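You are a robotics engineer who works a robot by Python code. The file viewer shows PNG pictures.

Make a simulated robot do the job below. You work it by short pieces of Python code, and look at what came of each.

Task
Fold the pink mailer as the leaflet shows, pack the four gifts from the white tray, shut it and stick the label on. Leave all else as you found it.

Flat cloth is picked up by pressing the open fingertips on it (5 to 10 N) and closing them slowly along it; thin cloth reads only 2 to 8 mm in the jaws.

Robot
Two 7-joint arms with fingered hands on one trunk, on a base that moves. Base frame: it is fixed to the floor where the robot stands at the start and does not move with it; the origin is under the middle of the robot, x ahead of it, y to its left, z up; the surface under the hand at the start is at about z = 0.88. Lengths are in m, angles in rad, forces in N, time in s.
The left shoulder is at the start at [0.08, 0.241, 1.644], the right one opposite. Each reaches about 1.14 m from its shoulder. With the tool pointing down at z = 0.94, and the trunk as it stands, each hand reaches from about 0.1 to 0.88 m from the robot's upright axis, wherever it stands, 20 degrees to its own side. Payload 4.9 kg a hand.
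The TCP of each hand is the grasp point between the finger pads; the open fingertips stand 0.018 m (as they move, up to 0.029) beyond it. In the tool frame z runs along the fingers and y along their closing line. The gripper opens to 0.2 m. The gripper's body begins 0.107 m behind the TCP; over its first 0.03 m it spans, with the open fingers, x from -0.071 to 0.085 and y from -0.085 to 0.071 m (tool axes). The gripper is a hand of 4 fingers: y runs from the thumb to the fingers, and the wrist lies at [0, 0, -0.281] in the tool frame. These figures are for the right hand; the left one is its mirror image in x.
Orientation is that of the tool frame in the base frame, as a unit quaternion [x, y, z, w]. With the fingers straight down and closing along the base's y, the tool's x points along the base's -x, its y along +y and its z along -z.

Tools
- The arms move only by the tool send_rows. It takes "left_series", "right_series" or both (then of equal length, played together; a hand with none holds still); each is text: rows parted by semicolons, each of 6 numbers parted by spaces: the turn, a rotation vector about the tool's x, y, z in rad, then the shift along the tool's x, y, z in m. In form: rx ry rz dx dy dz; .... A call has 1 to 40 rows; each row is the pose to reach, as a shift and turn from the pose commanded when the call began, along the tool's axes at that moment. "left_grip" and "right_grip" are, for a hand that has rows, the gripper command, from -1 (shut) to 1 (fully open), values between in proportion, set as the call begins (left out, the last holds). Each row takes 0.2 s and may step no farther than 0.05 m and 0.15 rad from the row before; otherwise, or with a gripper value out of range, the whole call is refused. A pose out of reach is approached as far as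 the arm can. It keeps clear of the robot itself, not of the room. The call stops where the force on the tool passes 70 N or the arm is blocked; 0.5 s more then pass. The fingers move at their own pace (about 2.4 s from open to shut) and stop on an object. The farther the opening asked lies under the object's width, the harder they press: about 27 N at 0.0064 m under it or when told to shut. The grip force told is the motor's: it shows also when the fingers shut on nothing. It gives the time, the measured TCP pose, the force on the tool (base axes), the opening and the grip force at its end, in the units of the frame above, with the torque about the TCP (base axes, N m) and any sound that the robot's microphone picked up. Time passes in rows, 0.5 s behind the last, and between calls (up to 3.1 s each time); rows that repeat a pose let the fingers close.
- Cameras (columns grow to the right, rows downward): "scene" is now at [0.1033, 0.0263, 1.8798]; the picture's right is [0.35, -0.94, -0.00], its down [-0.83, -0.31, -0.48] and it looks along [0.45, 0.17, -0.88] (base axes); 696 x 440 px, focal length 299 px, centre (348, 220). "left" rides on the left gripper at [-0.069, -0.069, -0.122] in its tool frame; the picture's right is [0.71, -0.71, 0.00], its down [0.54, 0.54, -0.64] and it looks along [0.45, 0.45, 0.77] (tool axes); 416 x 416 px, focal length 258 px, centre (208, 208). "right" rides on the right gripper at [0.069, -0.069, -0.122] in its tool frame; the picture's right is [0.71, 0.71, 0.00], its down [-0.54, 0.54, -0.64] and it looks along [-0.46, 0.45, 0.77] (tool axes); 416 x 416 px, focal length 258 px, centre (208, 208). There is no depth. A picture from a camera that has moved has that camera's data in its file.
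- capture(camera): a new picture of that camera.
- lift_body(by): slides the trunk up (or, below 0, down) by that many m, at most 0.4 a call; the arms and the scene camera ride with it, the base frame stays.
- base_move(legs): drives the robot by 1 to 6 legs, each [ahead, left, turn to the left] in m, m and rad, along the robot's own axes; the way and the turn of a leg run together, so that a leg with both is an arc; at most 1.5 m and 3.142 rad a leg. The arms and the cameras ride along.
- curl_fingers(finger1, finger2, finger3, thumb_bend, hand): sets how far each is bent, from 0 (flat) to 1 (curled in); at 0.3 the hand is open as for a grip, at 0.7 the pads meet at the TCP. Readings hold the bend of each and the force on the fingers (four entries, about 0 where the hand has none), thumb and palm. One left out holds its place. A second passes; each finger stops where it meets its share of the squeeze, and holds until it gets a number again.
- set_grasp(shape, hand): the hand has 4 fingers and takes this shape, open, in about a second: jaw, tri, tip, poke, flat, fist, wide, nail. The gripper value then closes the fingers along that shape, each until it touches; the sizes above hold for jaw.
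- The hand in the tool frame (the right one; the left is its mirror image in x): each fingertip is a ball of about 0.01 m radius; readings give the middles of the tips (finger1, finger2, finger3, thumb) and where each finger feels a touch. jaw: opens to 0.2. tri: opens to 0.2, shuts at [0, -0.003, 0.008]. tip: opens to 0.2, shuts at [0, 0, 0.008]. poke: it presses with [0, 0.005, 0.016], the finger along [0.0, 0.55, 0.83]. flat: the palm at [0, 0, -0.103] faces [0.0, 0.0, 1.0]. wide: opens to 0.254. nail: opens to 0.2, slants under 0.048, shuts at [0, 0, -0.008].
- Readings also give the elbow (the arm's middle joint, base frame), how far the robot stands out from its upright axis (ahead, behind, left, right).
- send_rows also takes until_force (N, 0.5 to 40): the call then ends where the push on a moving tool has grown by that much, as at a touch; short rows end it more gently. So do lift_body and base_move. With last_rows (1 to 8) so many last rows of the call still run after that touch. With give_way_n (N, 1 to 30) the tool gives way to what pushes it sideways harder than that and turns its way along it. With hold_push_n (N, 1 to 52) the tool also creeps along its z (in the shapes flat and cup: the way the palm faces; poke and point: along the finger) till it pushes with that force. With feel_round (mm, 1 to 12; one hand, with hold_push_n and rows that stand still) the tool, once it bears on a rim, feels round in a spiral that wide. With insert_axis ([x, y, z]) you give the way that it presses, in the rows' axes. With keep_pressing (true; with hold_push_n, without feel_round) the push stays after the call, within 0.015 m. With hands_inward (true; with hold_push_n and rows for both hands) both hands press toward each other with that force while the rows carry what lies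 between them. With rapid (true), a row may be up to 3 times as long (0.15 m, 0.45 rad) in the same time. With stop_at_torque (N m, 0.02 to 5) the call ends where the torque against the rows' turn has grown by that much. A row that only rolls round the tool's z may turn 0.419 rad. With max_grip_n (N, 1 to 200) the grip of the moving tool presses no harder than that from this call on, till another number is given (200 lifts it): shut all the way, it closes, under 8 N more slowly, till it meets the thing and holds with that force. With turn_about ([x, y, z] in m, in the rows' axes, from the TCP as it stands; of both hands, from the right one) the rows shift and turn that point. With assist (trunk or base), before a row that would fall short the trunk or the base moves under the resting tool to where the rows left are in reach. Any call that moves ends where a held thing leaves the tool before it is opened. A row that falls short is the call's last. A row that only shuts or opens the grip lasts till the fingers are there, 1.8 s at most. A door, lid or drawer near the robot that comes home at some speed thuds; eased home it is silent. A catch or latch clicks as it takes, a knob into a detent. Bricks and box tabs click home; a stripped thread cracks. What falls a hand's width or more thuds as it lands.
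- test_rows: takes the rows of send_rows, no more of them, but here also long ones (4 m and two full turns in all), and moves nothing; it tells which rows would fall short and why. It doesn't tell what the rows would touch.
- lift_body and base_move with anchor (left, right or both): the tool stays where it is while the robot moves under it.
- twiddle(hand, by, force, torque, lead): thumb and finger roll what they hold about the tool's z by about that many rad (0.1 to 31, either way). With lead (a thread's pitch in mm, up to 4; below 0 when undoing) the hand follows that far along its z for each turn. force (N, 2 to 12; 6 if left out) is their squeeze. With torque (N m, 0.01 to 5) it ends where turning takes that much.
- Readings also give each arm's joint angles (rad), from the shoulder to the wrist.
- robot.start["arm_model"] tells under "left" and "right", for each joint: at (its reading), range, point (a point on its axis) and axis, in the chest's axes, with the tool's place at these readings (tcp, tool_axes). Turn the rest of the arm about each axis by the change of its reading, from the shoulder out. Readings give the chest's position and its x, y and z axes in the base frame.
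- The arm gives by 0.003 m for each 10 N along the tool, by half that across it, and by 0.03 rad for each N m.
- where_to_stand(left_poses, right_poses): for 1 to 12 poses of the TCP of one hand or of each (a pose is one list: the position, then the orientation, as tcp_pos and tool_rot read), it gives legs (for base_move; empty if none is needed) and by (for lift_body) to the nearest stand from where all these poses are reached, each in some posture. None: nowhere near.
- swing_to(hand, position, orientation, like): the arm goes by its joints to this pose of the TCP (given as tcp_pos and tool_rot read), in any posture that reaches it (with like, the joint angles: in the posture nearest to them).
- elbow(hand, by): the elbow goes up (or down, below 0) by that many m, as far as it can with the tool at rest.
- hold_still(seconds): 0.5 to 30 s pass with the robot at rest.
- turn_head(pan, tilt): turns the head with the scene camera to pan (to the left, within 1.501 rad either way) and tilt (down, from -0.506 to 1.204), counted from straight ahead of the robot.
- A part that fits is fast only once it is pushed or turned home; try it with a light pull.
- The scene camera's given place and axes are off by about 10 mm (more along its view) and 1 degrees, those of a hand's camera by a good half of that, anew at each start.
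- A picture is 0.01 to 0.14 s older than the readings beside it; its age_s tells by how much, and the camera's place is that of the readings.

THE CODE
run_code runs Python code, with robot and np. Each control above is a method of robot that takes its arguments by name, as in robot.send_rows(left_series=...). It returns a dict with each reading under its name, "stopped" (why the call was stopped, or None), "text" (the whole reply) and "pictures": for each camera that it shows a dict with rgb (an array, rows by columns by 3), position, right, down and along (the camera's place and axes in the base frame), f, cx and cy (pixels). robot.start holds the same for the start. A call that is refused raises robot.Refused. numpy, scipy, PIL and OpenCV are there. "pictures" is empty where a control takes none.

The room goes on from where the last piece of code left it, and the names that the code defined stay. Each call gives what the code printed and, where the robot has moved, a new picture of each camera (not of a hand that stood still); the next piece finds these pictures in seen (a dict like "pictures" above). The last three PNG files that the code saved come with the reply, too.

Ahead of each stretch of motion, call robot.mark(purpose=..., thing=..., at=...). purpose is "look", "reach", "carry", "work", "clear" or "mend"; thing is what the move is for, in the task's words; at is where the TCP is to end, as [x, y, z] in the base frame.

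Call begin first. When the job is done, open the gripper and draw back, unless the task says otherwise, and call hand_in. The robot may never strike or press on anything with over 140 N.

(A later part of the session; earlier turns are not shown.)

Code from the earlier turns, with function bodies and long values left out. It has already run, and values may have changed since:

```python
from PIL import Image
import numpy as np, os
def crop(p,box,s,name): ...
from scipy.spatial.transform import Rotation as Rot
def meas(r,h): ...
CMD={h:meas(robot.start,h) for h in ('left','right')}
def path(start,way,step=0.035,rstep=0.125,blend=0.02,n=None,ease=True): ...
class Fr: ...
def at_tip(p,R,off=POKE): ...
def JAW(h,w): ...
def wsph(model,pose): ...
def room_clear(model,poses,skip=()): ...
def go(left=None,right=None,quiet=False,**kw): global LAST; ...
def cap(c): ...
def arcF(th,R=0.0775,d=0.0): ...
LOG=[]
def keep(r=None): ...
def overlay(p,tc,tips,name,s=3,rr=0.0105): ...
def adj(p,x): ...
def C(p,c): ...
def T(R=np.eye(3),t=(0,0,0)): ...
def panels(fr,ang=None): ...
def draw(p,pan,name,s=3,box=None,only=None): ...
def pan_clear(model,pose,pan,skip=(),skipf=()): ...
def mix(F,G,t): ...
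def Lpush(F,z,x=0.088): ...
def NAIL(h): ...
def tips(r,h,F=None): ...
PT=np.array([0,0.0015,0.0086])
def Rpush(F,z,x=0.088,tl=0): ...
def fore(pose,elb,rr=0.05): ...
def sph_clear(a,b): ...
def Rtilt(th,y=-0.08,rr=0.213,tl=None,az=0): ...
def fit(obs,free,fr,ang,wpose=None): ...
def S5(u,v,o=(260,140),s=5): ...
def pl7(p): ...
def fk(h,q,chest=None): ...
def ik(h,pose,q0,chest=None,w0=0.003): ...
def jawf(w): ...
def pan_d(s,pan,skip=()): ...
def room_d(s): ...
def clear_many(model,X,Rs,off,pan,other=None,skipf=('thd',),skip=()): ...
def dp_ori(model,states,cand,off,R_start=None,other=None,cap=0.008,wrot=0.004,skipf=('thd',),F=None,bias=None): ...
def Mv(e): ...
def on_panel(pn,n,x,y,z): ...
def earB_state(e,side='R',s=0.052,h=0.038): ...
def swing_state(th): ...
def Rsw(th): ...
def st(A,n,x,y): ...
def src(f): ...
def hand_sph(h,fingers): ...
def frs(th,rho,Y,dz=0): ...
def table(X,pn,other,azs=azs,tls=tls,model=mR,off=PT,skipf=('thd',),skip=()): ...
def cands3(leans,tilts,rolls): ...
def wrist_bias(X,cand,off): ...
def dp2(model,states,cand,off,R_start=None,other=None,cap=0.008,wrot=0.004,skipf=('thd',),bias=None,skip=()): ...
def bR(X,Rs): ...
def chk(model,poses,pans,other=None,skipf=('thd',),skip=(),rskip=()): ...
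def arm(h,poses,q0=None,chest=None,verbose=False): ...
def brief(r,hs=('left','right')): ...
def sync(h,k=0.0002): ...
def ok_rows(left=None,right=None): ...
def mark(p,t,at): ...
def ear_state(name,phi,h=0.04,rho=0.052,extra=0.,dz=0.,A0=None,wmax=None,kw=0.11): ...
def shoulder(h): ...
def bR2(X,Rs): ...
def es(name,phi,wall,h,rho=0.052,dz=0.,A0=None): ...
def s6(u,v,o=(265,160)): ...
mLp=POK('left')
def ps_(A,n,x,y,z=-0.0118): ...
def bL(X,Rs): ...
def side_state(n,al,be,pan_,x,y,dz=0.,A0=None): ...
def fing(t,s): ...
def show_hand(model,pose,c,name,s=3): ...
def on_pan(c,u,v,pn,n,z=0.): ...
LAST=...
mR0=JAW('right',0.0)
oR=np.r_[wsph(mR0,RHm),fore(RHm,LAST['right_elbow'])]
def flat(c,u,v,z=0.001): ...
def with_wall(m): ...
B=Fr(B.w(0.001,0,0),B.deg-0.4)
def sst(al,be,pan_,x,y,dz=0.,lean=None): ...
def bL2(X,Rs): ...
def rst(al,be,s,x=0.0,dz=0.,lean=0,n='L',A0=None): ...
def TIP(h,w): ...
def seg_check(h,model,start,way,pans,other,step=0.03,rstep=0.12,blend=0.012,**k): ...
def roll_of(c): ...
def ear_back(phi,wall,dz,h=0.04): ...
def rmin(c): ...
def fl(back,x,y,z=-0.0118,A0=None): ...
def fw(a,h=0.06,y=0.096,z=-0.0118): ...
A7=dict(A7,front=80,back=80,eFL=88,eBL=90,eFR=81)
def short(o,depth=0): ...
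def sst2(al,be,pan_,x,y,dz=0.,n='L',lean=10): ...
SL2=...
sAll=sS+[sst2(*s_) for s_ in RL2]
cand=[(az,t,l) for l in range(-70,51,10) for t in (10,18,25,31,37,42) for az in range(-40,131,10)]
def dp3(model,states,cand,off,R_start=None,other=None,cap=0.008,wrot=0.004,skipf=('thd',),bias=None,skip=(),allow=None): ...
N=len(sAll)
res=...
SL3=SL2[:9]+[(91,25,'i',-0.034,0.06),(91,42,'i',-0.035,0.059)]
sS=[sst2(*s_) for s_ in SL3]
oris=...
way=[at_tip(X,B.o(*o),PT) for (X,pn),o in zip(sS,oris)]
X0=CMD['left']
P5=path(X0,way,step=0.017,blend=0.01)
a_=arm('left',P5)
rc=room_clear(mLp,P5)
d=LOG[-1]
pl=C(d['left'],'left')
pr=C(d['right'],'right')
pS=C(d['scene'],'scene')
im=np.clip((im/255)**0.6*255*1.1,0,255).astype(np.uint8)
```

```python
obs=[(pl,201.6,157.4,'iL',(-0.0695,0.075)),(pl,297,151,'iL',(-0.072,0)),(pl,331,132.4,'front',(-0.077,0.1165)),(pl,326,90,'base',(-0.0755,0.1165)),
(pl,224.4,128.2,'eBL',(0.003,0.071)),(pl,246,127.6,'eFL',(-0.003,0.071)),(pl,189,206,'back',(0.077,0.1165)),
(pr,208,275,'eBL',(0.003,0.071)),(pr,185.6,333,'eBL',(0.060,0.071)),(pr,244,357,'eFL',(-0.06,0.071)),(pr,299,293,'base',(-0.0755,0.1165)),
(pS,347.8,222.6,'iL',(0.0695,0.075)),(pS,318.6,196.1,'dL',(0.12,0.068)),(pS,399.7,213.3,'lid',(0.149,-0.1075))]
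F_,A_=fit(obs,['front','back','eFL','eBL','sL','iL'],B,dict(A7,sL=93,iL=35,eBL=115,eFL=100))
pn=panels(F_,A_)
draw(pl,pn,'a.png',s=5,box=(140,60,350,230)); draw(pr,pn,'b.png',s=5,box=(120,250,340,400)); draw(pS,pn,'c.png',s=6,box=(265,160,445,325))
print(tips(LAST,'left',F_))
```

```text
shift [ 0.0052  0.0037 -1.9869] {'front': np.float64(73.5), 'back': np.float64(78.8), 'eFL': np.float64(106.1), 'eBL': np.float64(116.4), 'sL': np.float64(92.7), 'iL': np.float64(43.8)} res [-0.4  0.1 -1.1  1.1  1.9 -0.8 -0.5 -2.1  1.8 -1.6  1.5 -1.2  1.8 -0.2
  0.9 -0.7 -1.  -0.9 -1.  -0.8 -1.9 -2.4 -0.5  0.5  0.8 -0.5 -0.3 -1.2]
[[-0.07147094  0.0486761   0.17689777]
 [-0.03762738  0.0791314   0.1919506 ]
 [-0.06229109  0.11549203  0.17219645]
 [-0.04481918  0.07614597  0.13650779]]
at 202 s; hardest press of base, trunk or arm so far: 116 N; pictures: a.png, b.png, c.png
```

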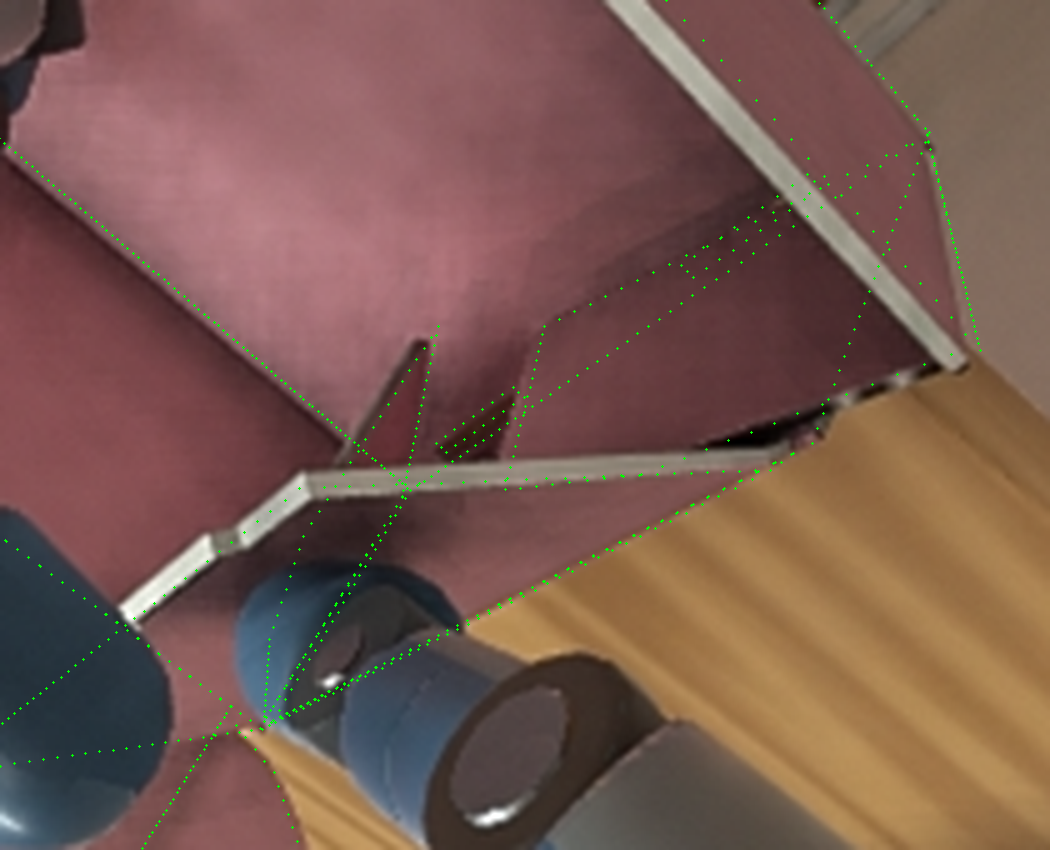

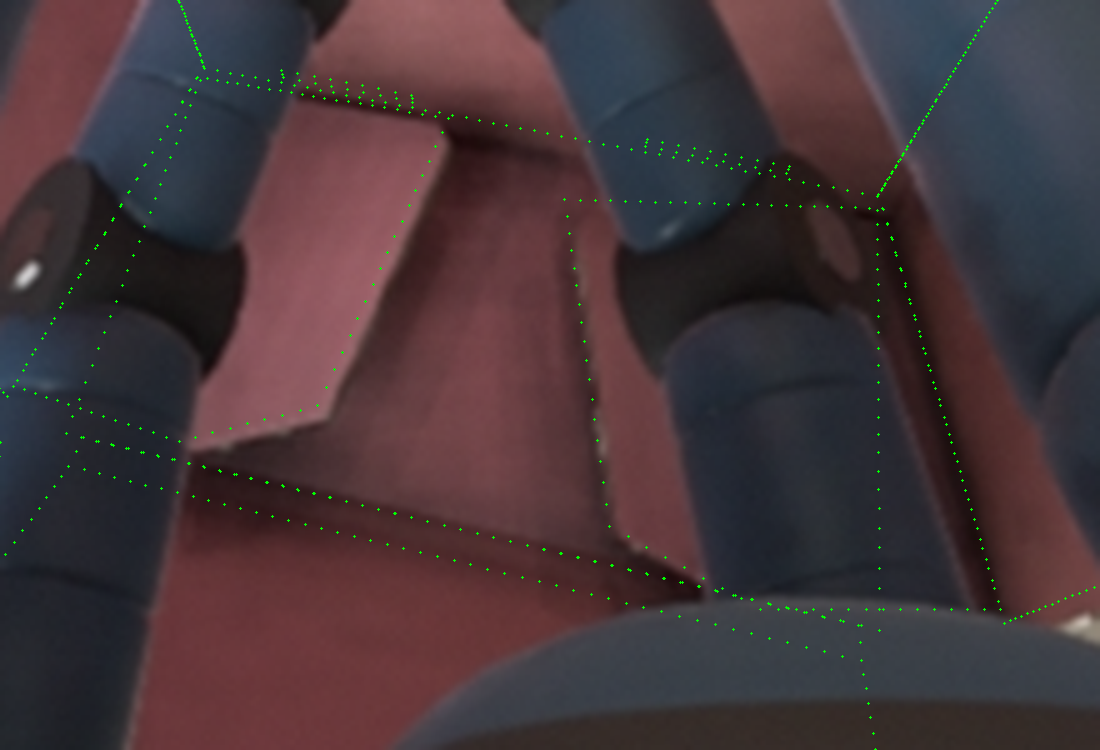

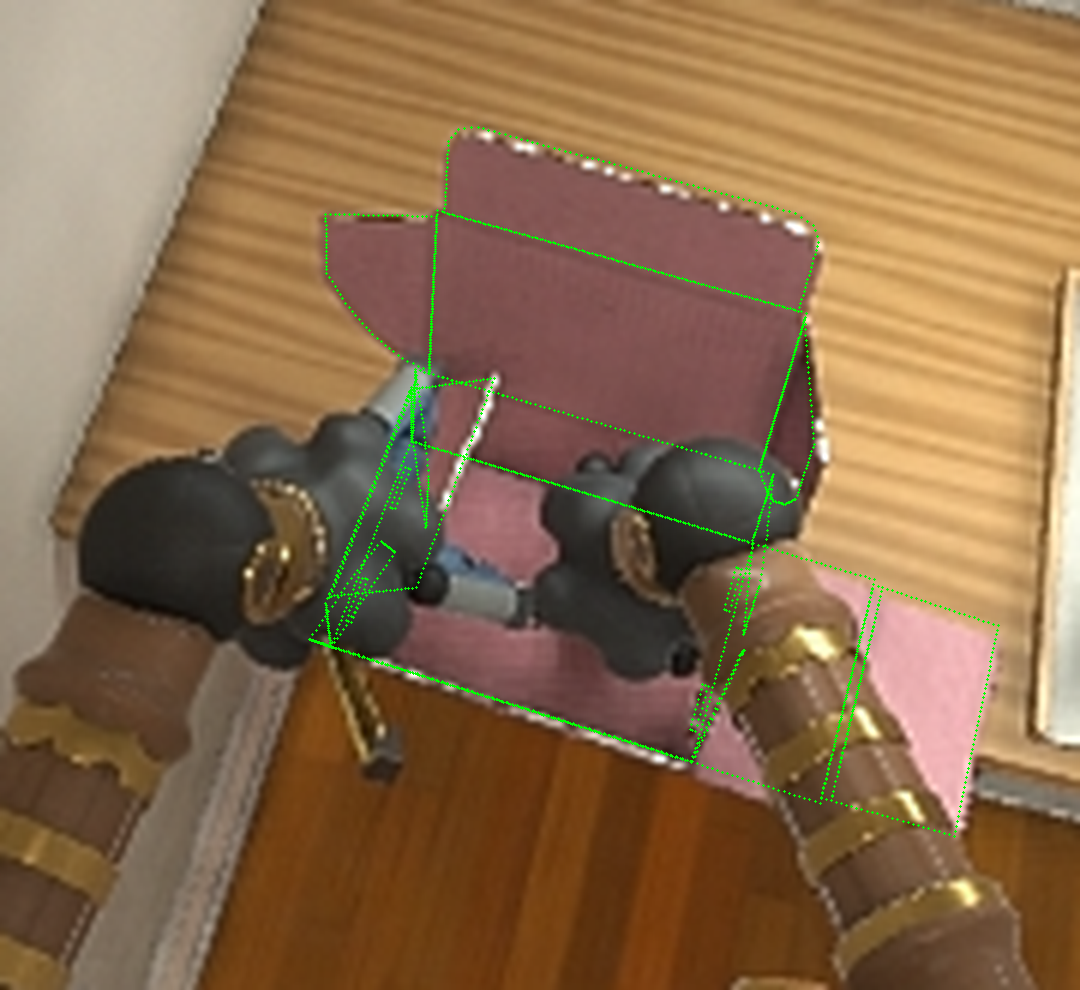

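```python
B_old=B
B=Fr(B.w(0.0047,0.0033,0),B.deg-1.85); print(B.c,B.deg)
oR=wsph(mR0,meas(LAST,'right'))
def rs3(be,s,x,dz=0.,al=None):
    t=np.clip((be-80)/80,0,1)
    A=dict(A7,front=75+9*t,back=79+5*t,eFL=106-16*t,eBL=116-26*t,sL=92.5-2.5*np.clip((be-60)/50,0,1) if al is None else al,iL=be); pn=panels(B,A)
    return on_panel(pn,'iL',x,s,-0.0118+dz),pn
print(B.b(CMD['left'][0]+CMD['left'][1]@PT).round(4), B.b(rs3(44,0.06,-0.044)[0]).round(4))
RL3=[(52,0.056,-0.042),(60,0.052,-0.040),(70,0.049,-0.038),(80,0.046,-0.036),(92,0.045,-0.036),(105,0.044,-0.036),(130,0.042,-0.038),(155,0.039,-0.04),(170,0.037,-0.042),(180,0.036,-0.042)]
sT=[rs3(*s_) for s_ in RL3]
cand=[(az,t,l) for l in range(-80,1,8) for t in (12,18,23,28,33,38) for az in range(-10,121,10)]
res=dp3(mLp,sT,cand,PT,R_start=CMD['left'][1],other=oR,cap=0.007,bias=bL,wrot=0.003,allow=lambda k,c:(c[:,0]>=80) if k>=5 else (c[:,0]<=15+22*k))
for (X,pn),r_ in zip(sT,res): print(B.b(X).round(3),r_,chk(mLp,[at_tip(X,B.o(*r_[0]),PT)],pn,oR))
```

```text
[0.49300101 0.13950208 0.8813    ] 2.239411657373045
[-0.0422  0.0776  0.1367] [-0.044   0.0761  0.1352]
[-0.042  0.072  0.127] ((10, 28, -40), 0.0076) {'pan': (0.0119, 'iL', 'thm', 0), 'room': {}, 'other': 0.016}
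[-0.04   0.07   0.119] ((30, 28, -40), 0.01) {'pan': (0.0124, 'iL', 'thm', 0), 'room': {}, 'other': 0.018}
[-0.038  0.068  0.111] ((50, 23, -32), 0.0126) {'pan': (0.0143, 'iL', 'thm', 0), 'room': {}, 'other': 0.021}
[-0.036  0.068  0.103] ((60, 23, -32), 0.0093) {'pan': (0.0172, 'iL', 'thm', 0), 'room': {}, 'other': 0.017}
[-0.036  0.066  0.094] ((70, 23, -32), 0.0122) {'pan': (0.0156, 'front', 'f3m', 0), 'room': {}, 'other': 0.02}
[-0.036  0.067  0.083] ((80, 18, -32), 0.0122) {'pan': (0.0132, 'front', 'f3m', 0), 'room': {}, 'other': 0.02}
[-0.038  0.072  0.065] ((90, 12, -32), 0.0063) {'pan': (0.0063, 'rL', 'f2d', 0), 'room': {}, 'other': 0.021}
[-0.04   0.084  0.051] ((90, 12, -56), -0.0014) {'pan': (-0.0014, 'front', 'f3d', 0), 'room': {}, 'other': 0.031}
[-0.042  0.093  0.046] ((90, 38, -16), 0.0003) {'pan': (0.0003, 'front', 'f3d', 0), 'room': {'table': (0.038, 'thd', 0)}, 'other': 0.047}
[-0.042  0.1    0.044] ((90, 38, -8), 0.0009) {'pan': (0.0009, 'front', 'thm', 0), 'room': {'table': (0.035, 'thd', 0)}, 'other': 0.039}
at 202 s; hardest press of base, trunk or arm so far: 116 N; pictures: none, as the robot has not moved
```

```python
from scipy.optimize import minimize
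def per_part(model,pose,pn):
    s=wsph(model,pose); out={}
    for n in pn:
        if n.startswith('slot'): continue
        d=pan_d(s,{n:pn[n]},())
        for f in ('f1','f2','f3','thm','thp','body','cam'):
            m=np.array([k.startswith(f) for k in model[1]])
            if m.any(): out[(n,f)]=float(d[m].min())
    return out
def top(o,k=4): return [(a,round(b,4)) for a,b in sorted(o.items(),key=lambda t:t[1])[:k]]
for be,s in ((155,0.039),(170,0.037),(180,0.036),(180,0.032),(180,0.040)):
    for x in (-0.045,-0.035,-0.025,-0.015,0):
        X,pn=rs3(be,s,x)
        cand=[(az,t,l) for l in range(-80,21,5) for t in range(6,43,3) for az in range(70,121,10)]
        Rs=np.array([B.o(*c) for c in cand]); c=clear_many(mLp,X,Rs,PT,pn,oR)-bL(X,Rs)
        i=c.argmax(); print(be,s,x,cand[i],round(c[i],4),top(per_part(mLp,at_tip(X,Rs[i],PT),pn),3))
```

```text
155 0.039 -0.045 (90, 6, -35) 0.0014 [(('rL', 'f2'), 0.0014), (('front', 'f3'), 0.0014), (('sL', 'f2'), 0.0015)]
155 0.039 -0.035 (100, 6, -80) 0.0003 [(('rL', 'f2'), 0.0003), (('sL', 'f2'), 0.0004), (('front', 'f3'), 0.0006)]
155 0.039 -0.025 (100, 6, -80) -0.004 [(('front', 'f3'), -0.004), (('rL', 'f2'), 0.0003), (('sL', 'f2'), 0.0004)]
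155 0.039 -0.015 (100, 6, -80) 0.0003 [(('rL', 'f2'), 0.0003), (('front', 'f3'), 0.0003), (('sL', 'f2'), 0.0004)]
155 0.039 0 (110, 9, 20) -0.0002 [(('rL', 'f2'), 0.0001), (('sL', 'f2'), 0.0001), (('dL', 'f1'), 0.0001)]
170 0.037 -0.045 (100, 42, -25) 0.0035 [(('front', 'f3'), 0.0035), (('sL', 'f2'), 0.0049), (('rL', 'f1'), 0.0051)]
170 0.037 -0.035 (120, 27, -80) -0.0021 [(('sL', 'f1'), -0.0021), (('rL', 'f1'), -0.0021), (('front', 'f3'), -0.0011)]
170 0.037 -0.025 (120, 27, -80) -0.0021 [(('sL', 'f1'), -0.0021), (('rL', 'f1'), -0.0021), (('front', 'f3'), -0.0018)]
170 0.037 -0.015 (120, 30, -70) -0.0008 [(('front', 'f3'), -0.0008), (('sL', 'f1'), -0.0004), (('rL', 'f1'), -0.0004)]
170 0.037 0 (120, 33, -60) 0.0002 [(('front', 'f3'), 0.0007), (('sL', 'f1'), 0.0009), (('rL', 'f1'), 0.0009)]
180 0.036 -0.045 (100, 42, -25) 0.0036 [(('sL', 'f1'), 0.0036), (('rL', 'f1'), 0.0036), (('front', 'f3'), 0.0037)]
180 0.036 -0.035 (70, 27, -80) -0.0017 [(('sL', 'f3'), -0.0017), (('rL', 'f3'), -0.0013), (('eFL', 'f3'), -0.0006)]
180 0.036 -0.025 (70, 27, -80) -0.0017 [(('sL', 'f3'), -0.0017), (('rL', 'f3'), -0.0013), (('eFL', 'f3'), -0.0007)]
180 0.036 -0.015 (120, 24, -80) 0.0022 [(('sL', 'f1'), 0.0022), (('rL', 'f1'), 0.0022), (('rL', 'f3'), 0.0023)]
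180 0.036 0 (120, 24, -65) 0.0021 [(('sL', 'f1'), 0.0021), (('rL', 'f1'), 0.0021), (('rL', 'f3'), 0.0021)]
180 0.032 -0.045 (100, 42, -15) 0.0041 [(('front', 'f3'), 0.0041), (('front', 'thm'), 0.0048), (('sL', 'f2'), 0.0073)]
180 0.032 -0.035 (120, 27, -80) 0.0005 [(('front', 'f3'), 0.0005), (('iL', 'thm'), 0.0018), (('rL', 'thm'), 0.0028)]
180 0.032 -0.025 (120, 27, -80) -0.0001 [(('front', 'f3'), -0.0001), (('iL', 'thm'), 0.0018), (('rL', 'thm'), 0.0028)]
180 0.032 -0.015 (120, 24, -75) 0.0033 [(('iL', 'thm'), 0.0033), (('sL', 'f1'), 0.0033), (('rL', 'f1'), 0.0033)]
180 0.032 0 (120, 24, -60) 0.004 [(('sL', 'f1'), 0.004), (('rL', 'f1'), 0.004), (('iL', 'thm'), 0.0042)]
180 0.04 -0.045 (100, 36, -5) 0.0026 [(('sL', 'f2'), 0.0026), (('front', 'thm'), 0.0028), (('front', 'f3'), 0.0031)]
180 0.04 -0.035 (70, 27, -75) -0.0028 [(('rL', 'f1'), -0.0028), (('iL', 'f1'), -0.0028), (('sL', 'f3'), -0.0023)]
180 0.04 -0.025 (70, 27, -75) -0.0028 [(('rL', 'f1'), -0.0028), (('iL', 'f1'), -0.0028), (('sL', 'f3'), -0.0023)]
180 0.04 -0.015 (120, 21, -80) 0.0002 [(('sL', 'f1'), 0.0002), (('rL', 'f1'), 0.0003), (('front', 'f3'), 0.0017)]
180 0.04 0 (120, 24, -65) 0.0008 [(('rL', 'f3'), 0.0008), (('iL', 'f3'), 0.0008), (('sL', 'f1'), 0.0014)]
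at 202 s; hardest press of base, trunk or arm so far: 116 N; pictures: none, as the robot has not moved
```

```python
RL3=[(52,0.055,-0.042),(60,0.050,-0.041),(70,0.046,-0.040),(80,0.043,-0.040),(92,0.042,-0.040),(105,0.040,-0.041),(120,0.038,-0.042),(135,0.036,-0.043),(150,0.034,-0.044),(165,0.032,-0.045),(180,0.032,-0.045)]
sT=[rs3(*s_) for s_ in RL3]
cand=[(az,t,l) for l in range(-64,1,8) for t in (6,12,18,23,28,33,38,42) for az in range(-10,121,10)]
res=dp3(mLp,sT,cand,PT,R_start=CMD['left'][1],other=oR,cap=0.007,bias=bL,wrot=0.006,allow=lambda k,c:(c[:,0]>=80) if k>=5 else (c[:,0]<=15+22*k))
for (X,pn),r_ in zip(sT,res): print(B.b(X).round(3),r_,top(per_part(mLp,at_tip(X,B.o(*r_[0]),PT),pn),3))
```

```text
[-0.042  0.073  0.127] ((10, 28, -40), 0.008) [(('iL', 'thm'), 0.0119), (('iL', 'f1'), 0.0371), (('iL', 'thp'), 0.0438)]
[-0.041  0.072  0.119] ((30, 28, -32), 0.0071) [(('iL', 'thm'), 0.0109), (('iL', 'f3'), 0.0305), (('rL', 'f3'), 0.0306)]
[-0.04   0.071  0.11 ] ((40, 28, -32), 0.0102) [(('iL', 'thm'), 0.0129), (('iL', 'f3'), 0.0215), (('rL', 'f3'), 0.0215)]
[-0.04   0.071  0.102] ((50, 23, -32), 0.0114) [(('iL', 'thm'), 0.0164), (('iL', 'f3'), 0.0217), (('rL', 'f3'), 0.0218)]
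[-0.04   0.069  0.094] ((70, 18, -32), 0.0076) [(('iL', 'thm'), 0.021), (('front', 'f3'), 0.0222), (('iL', 'f3'), 0.028)]
[-0.041  0.071  0.084] ((80, 12, -32), 0.0085) [(('front', 'f3'), 0.0215), (('iL', 'f2'), 0.0229), (('rL', 'f2'), 0.0229)]
[-0.042  0.073  0.074] ((80, 12, -32), 0.0088) [(('front', 'f3'), 0.0139), (('sL', 'f2'), 0.0161), (('rL', 'f2'), 0.0161)]
[-0.043  0.078  0.065] ((90, 6, -48), 0.0109) [(('rL', 'f2'), 0.0109), (('iL', 'f2'), 0.0109), (('sL', 'f2'), 0.0111)]
[-0.044  0.084  0.058] ((90, 6, -48), 0.007) [(('sL', 'f2'), 0.007), (('rL', 'f2'), 0.007), (('iL', 'f2'), 0.0078)]
[-0.045  0.092  0.053] ((90, 6, -64), 0.0045) [(('front', 'f3'), 0.0045), (('sL', 'f2'), 0.0052), (('rL', 'f2'), 0.0052)]
[-0.045  0.1    0.048] ((90, 6, -48), -0.0006) [(('front', 'f3'), -0.0006), (('rL', 'f1'), -0.0006), (('iL', 'f1'), -0.0006)]
at 202 s; hardest press of base, trunk or arm so far: 116 N; pictures: none, as the robot has not moved
```

```python
oris=[(10,28,-40),(27,28,-36),(42,26,-34),(55,23,-33),(70,19,-33),(80,14,-34),(85,12,-36),(90,8,-44),(90,7,-48)]
way=[at_tip(X,B.o(*o),PT) for (X,pn),o in zip(sT,oris)]
X0=CMD['left']
for i,c in enumerate(seg_check('left',mLp,X0,way,[s_[1] for s_ in sT],oR)): print(i,c['other'],c['room'])
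P6=path(X0,way,step=0.009,rstep=0.135,blend=0.004)
a_=arm('left',P6); rc=room_clear(mLp,P6); print(len(P6),a_,rc)
if a_['margin'][0]>0.3 and a_['err']<1e-3 and a_['wall']>0.015 and len(P6)<=40 and rmin({'room':rc})>0.008 and ok_rows(left=P6):
    mark('work','left inner wall of the pink mailer',P6[-1][0])
    r=go(left=P6,quiet=True); brief(r)
    d=keep()
    pn=sT[8][1]
    draw(C(d['scene'],'scene'),pn,'a.png',s=6,box=(265,160,445,325))
    draw(C(d['left'],'left'),pn,'b.png',s=2)
    draw(C(d['right'],'right'),pn,'c.png',s=2)
```

```text
0 0.015 {}
1 0.014 {}
2 0.016 {}
3 0.019 {}
4 0.017 {}
5 0.017 {}
6 0.022 {}
7 0.022 {}
8 0.022 {}
17 {'margin': (0.5, 4, 0), 'err': np.float64(0.0), 'wall': np.float64(0.091), 'furn': np.float64(0.21), 'q': array([ 0.46, -0.26, -0.33,  1.79,  0.01, -1.47,  1.47])} {}
t 205.8 stopped stopped in row 17 (left hand): the force on the tool passed its limit at 78 N (the readings are from after the stop); the commanded pose is now the measured one
  left [0.4539, 0.2138, 0.9819] F [-5.9, -0.1, 16.6] ff [0.0, 0.1, 0.1, 0.0, 15.5, 0.0] w 0.0001 q [0.312, -0.265, -0.237, 1.883, 0.051, -1.52, 1.527] elb [0.0093, 0.2089, 1.2753]
  right [0.5064, 0.1072, 0.905] F [-1.4, -3.0, 7.0] ff [13.1, 0.1, 0.0, 0.0, 0.1, 0.1] w 0.0008 q [-0.072, 0.058, -0.632, 1.37, 0.068, -1.112, -1.7] elb [0.1374, -0.2114, 1.277]
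at 206 s; hardest force stop 78 N; hardest press of base, trunk or arm so far: 116 N; pictures: scene, right, left, a.png, b.png, c.png
```

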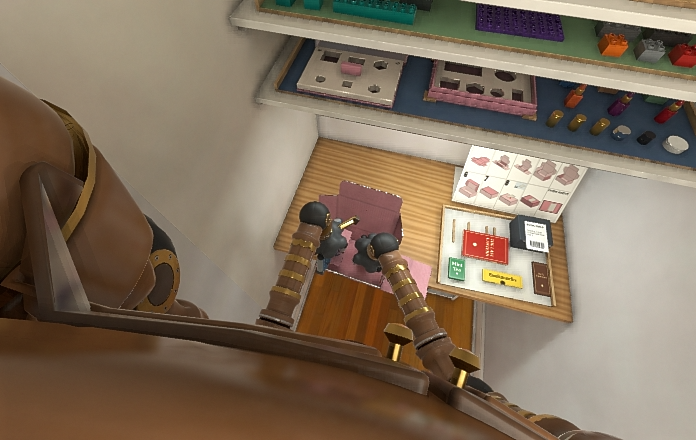

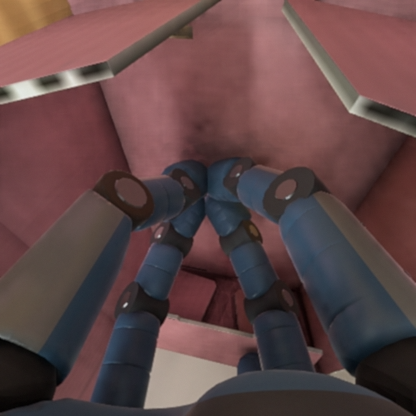

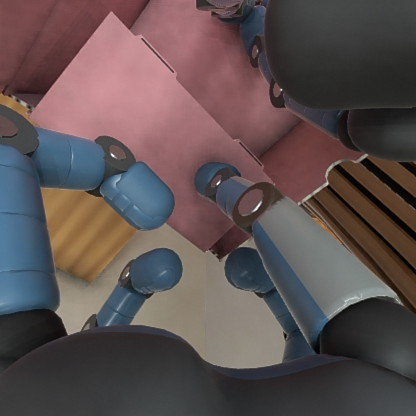

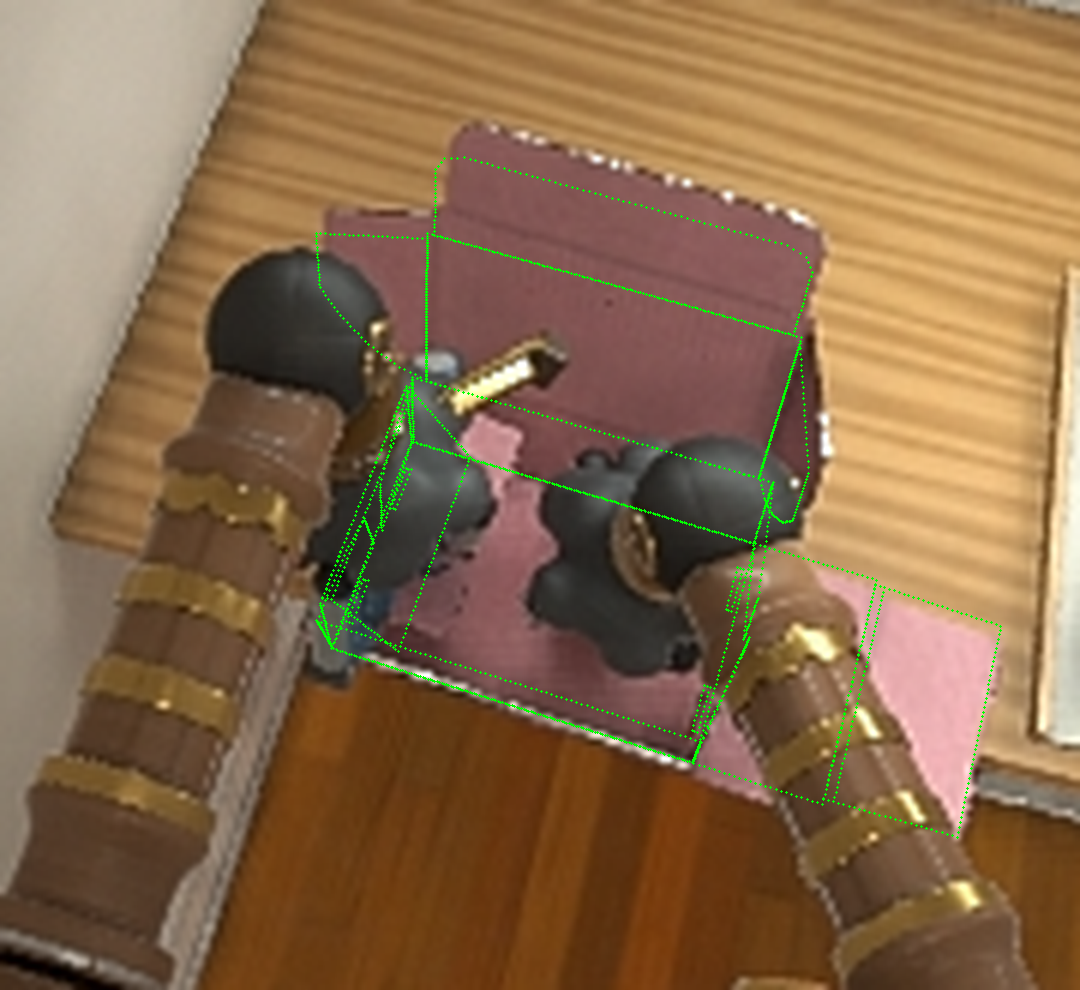

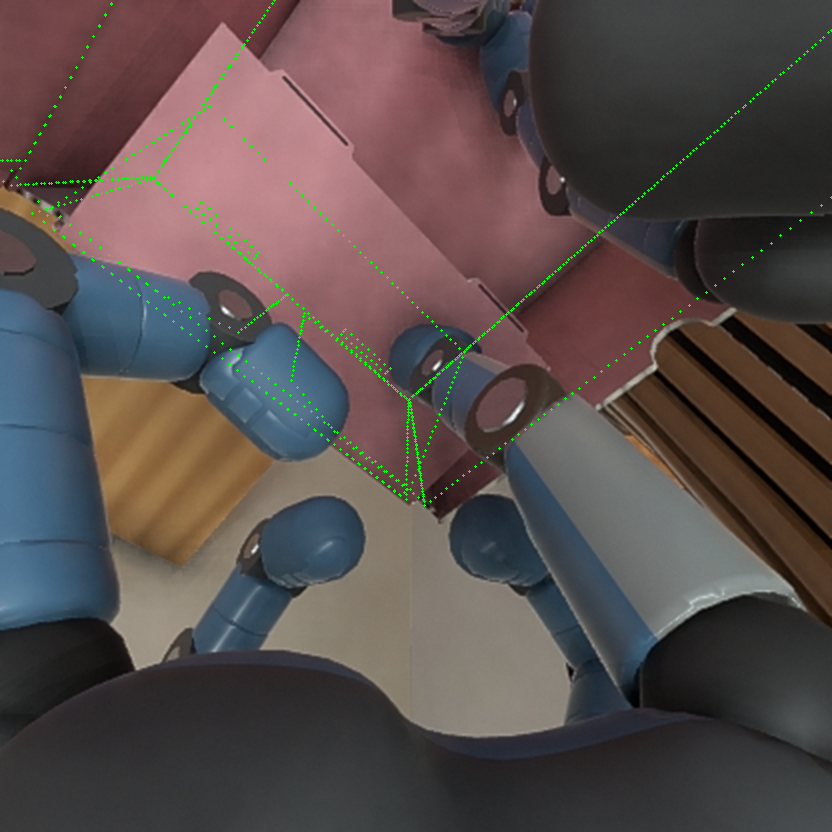

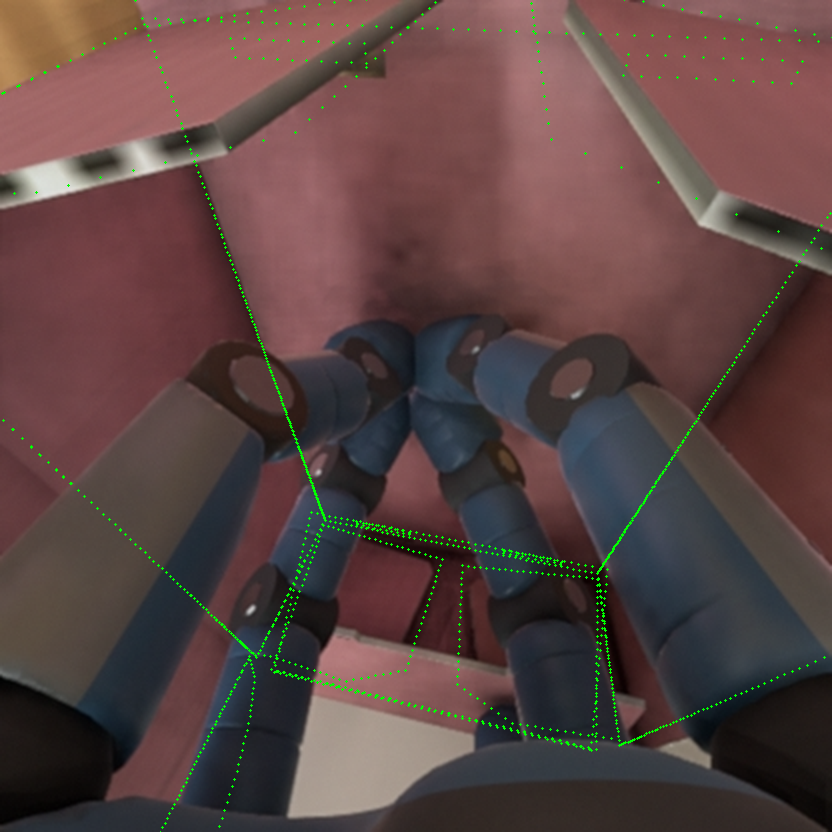

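```python
print(LAST['text'])
d=LOG[-1]; pl=C(d['left'],'left'); pr=C(d['right'],'right'); pS=C(d['scene'],'scene')
def gam(p,box,s,name,g=0.6):
    im=p['rgb'][box[1]:box[3],box[0]:box[2]].astype(float); im=np.clip((im/255)**g*255*1.05,0,255).astype(np.uint8)
    Image.fromarray(im).resize(((box[2]-box[0])*s,(box[3]-box[1])*s),Image.LANCZOS).save(name)
gam(pl,(0,0,200,160),5,'a.png',0.8); gam(pl,(170,120,350,290),6,'b.png',0.7); gam(pr,(130,240,340,390),5,'c.png',0.5)
```

```text
time: 205.8
left_tcp_pos: [0.4539, 0.2138, 0.9819]
left_tool_rot: [-0.022, 0.997, -0.053, 0.056]
left_force: [-5.9, -0.1, 16.6]
left_moment: [-0.18, 0.17, -0.06]
left_grip_width: 0.0001
left_grip_force: 0.1
left_shape: poke
left_bend: [0.75, 0.75, 0.75, 0.83]
left_finger forces: [0.0, 0.1, 0.1, 0.0, 15.5, 0.0]
left_fingertips: [[-0.0336, -0.0005, -0.0381], [-0.0003, 0.034, -0.0387], [0.034, 0.0002, -0.0374], [-0.0004, -0.006, 0.0114]]
left_touch: [-, -, -, [0.006, -0.0076, 0.0226]]
left_joint angles: [0.312, -0.265, -0.237, 1.883, 0.051, -1.52, 1.527]
left_elbow: [0.0093, 0.2089, 1.2753]
right_tcp_pos: [0.5064, 0.1072, 0.905]
right_tool_rot: [-0.393, 0.907, 0.058, 0.142]
right_force: [-1.4, -3.0, 7.0]
right_moment: [-0.03, 0.03, 0.03]
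right_grip_width: 0.0008
right_grip_force: 6.5
right_shape: fingers
right_bend: [0.69, 0.69, 0.68, 0.7]
right_finger forces: [13.1, 0.1, 0.0, 0.0, 0.1, 0.1]
right_fingertips: [[0.0109, 0.0008, 0.0076], [-0.0003, 0.0102, 0.009], [-0.0132, 0.0003, 0.0103], [-0.0004, -0.0114, 0.0091]]
right_touch: [[0.0076, 0.0009, 0.0147], -, -, -]
right_joint angles: [-0.072, 0.058, -0.632, 1.37, 0.068, -1.112, -1.7]
right_elbow: [0.1374, -0.2114, 1.277]
left joints allow a turn about the tool's z of: [4.712, -1.571]
trunk travel left (down, up): [-0.742, 0.098]
robot x, y, heading: [0.001, 0.0002, -0.001]
stands out: [0.556, 0.3, 0.341, 0.323]
chest position: [0.0011, 0.0021, 1.722]
chest axes: [[1.0, 0.0007, -0.0013], [-0.0007, 1.0, -0.001], [0.0013, 0.001, 1.0]]
head pan, tilt: [0.354, 1.073]
hardest press of base, trunk or arm so far: 116 N
stops so far: 2, the hardest at 78 N
stopped in row 17 (left hand): the force on the tool passed its limit at 78 N (the readings are from after the stop); the commanded pose is now the measured one
at 206 s; hardest press of base, trunk or arm so far: 116 N; pictures: a.png, b.png, c.png
```

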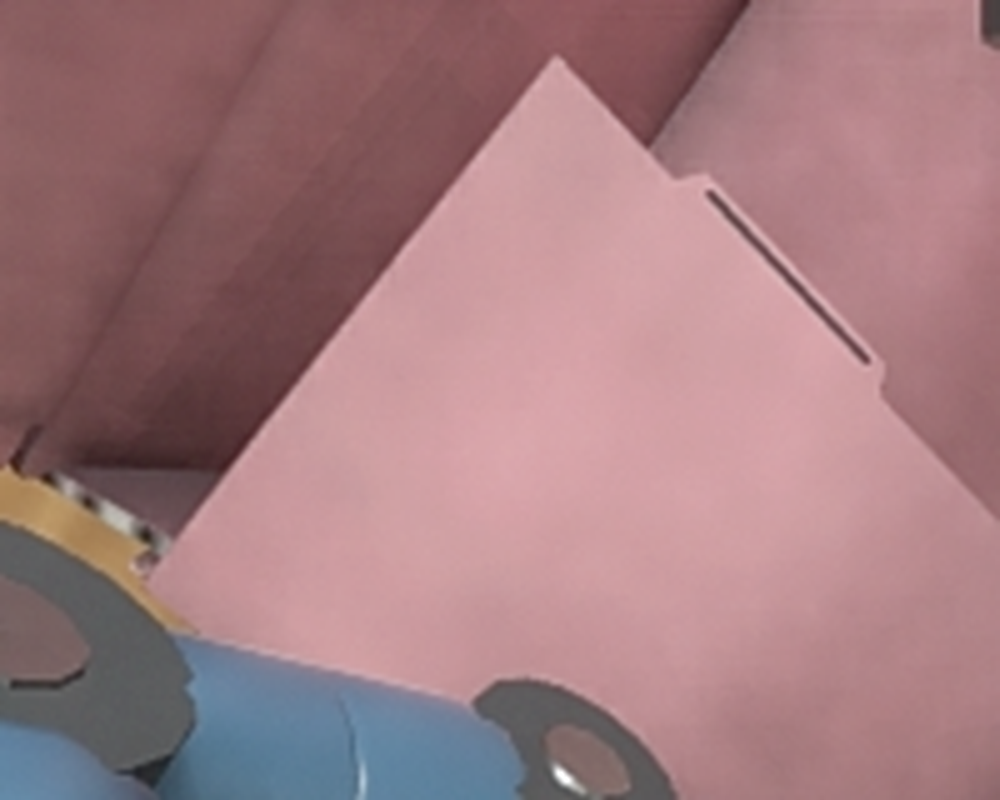

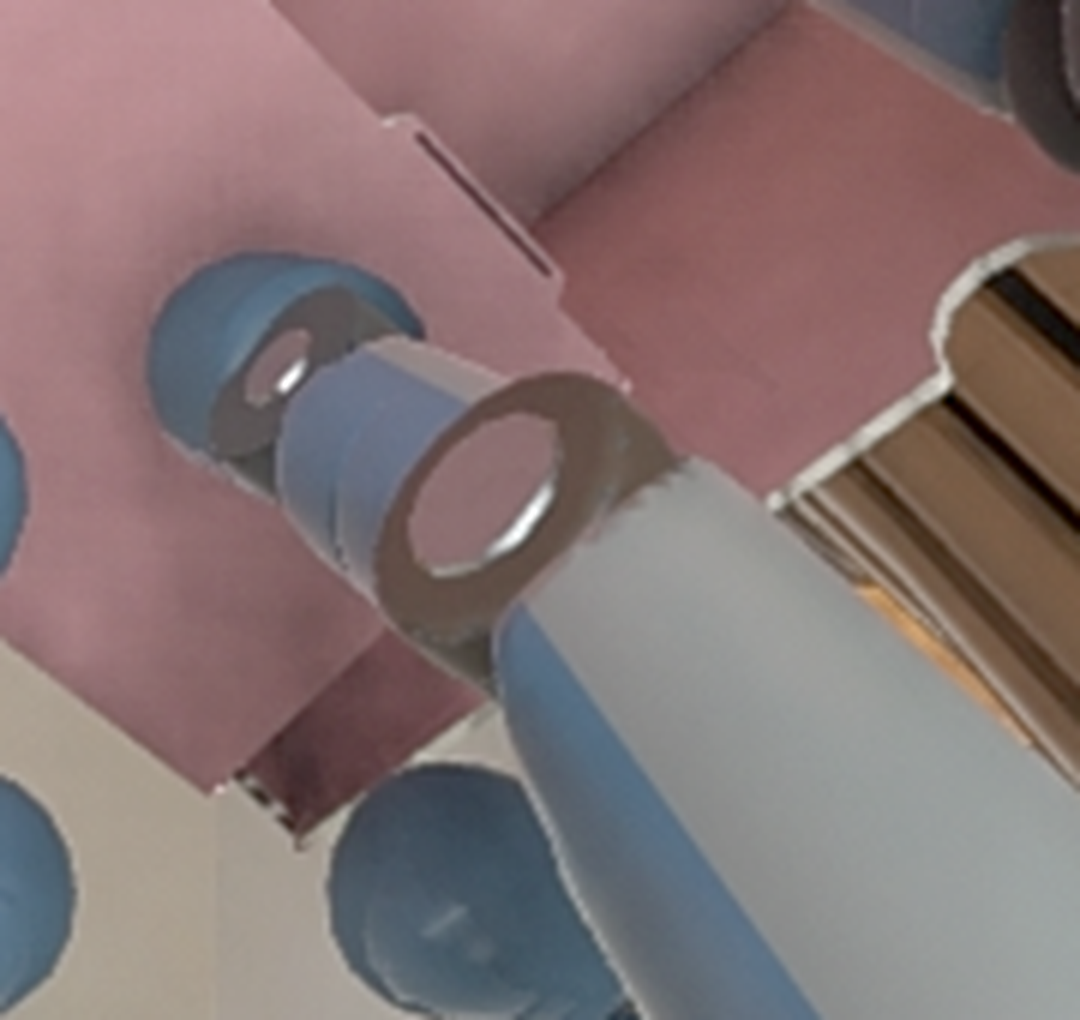

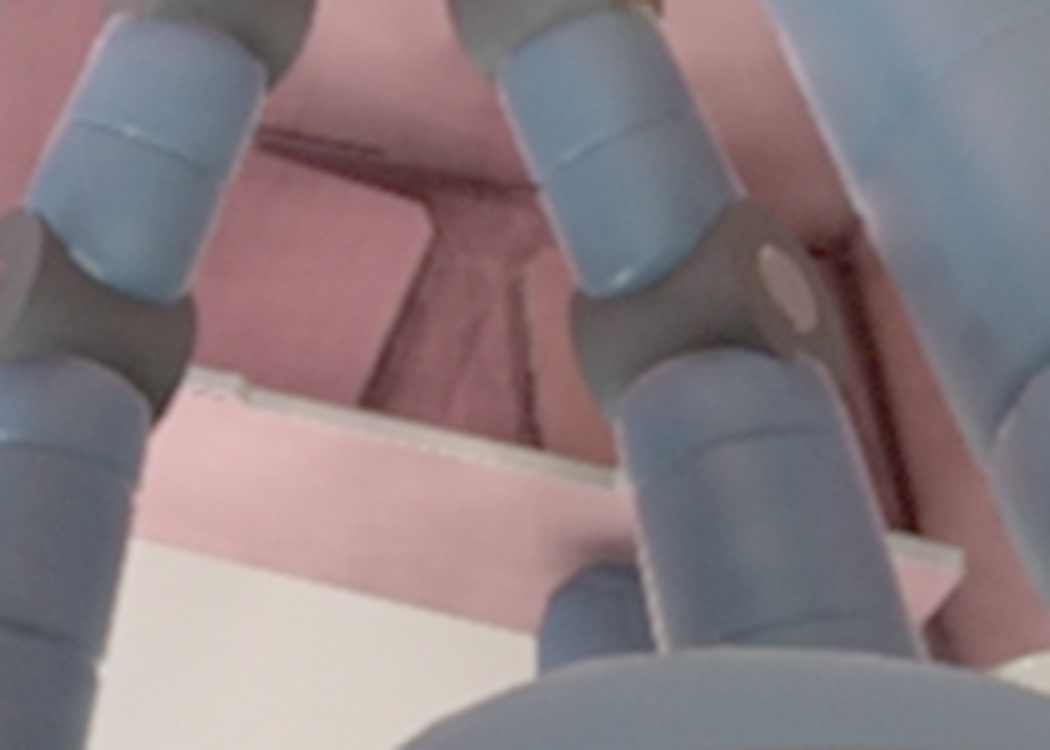

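```python
obs=[(pl,111.2,11.2,'iL',(0.0695,0.075)),(pl,30,115.6,'iL',(0.072,0)),(pl,7,94,'back',(0.077,0.1165)),(pl,274.7,183.8,'iL',(-0.0695,0.075)),(pl,205.3,252.2,'iL',(-0.072,0)),(pl,220,260.8,'front',(-0.077,0.1165)),
(pr,215.6,281,'eBL',(0.003,0.071)),(pr,235.6,291.6,'eFL',(-0.003,0.071)),(pr,321.6,351,'iL',(-0.0695,0.075)),(pr,301,290,'base',(-0.0755,0.1165)),
(pS,*s6(326,212),'dL',(0.12,0.068)),(pS,*s6(806,312),'lid',(0.149,-0.1075)),(pS,*s6(692,765),'front',(-0.077,-0.1165)),(pS,*s6(522,432),'iL',(0.0695,0.075)),(pS,*s6(1000,626),'iR',(0.0695,-0.075))]
F_,A_=fit(obs,['front','back','eFL','eBL','sL','iL'],B,dict(A7,front=75,back=78,sL=91,iL=100,eBL=105,eFL=100))
pn=panels(F_,A_)
draw(pl,pn,'a.png',s=3,box=(0,0,350,300)); draw(pr,pn,'b.png',s=5,box=(130,240,340,390)); draw(pS,pn,'c.png',s=6,box=(265,160,445,325))
print(tips(LAST,'left',F_).round(4))
for n in ('eFL','eBL'):
    V=pn[n][0]; M=pn['iL'][1]; print(n,[F_.b(v).round(4).tolist() for v in V[2:]],[((v-M[:3,3])@M[:3,:3]).round(4).tolist() for v in V[2:]])
for uv in [(135.6,36.2),(141,35),(177,73.6),(176.4,79),(234.2,140.5),(239,139.3),(263.7,165.8),(263.3,169.2)]:
    print(np.round(on_pan(pl,uv[0],uv[1],pn,'iL'),4)) if False else None
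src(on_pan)
```

```text
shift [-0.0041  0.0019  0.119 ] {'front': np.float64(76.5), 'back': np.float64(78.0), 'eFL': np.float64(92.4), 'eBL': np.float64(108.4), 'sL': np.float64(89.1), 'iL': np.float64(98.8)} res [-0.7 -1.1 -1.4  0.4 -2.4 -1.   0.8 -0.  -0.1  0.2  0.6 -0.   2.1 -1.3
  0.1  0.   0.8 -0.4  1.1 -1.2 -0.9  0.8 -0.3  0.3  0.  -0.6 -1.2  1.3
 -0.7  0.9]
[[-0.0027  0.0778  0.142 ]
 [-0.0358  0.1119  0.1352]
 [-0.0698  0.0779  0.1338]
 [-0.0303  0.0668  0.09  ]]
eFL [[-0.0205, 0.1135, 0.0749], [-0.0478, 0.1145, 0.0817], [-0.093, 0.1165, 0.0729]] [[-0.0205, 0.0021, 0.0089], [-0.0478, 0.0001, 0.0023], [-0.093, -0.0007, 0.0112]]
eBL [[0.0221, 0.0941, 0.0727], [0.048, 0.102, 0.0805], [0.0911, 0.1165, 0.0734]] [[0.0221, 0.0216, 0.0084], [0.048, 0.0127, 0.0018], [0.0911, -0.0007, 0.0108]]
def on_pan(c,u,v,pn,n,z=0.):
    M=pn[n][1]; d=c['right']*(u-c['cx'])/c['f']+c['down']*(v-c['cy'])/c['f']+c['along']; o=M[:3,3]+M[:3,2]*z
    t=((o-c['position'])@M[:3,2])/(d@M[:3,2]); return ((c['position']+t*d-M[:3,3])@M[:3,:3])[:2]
at 206 s; hardest press of base, trunk or arm so far: 116 N; pictures: a.png, b.png, c.png
```

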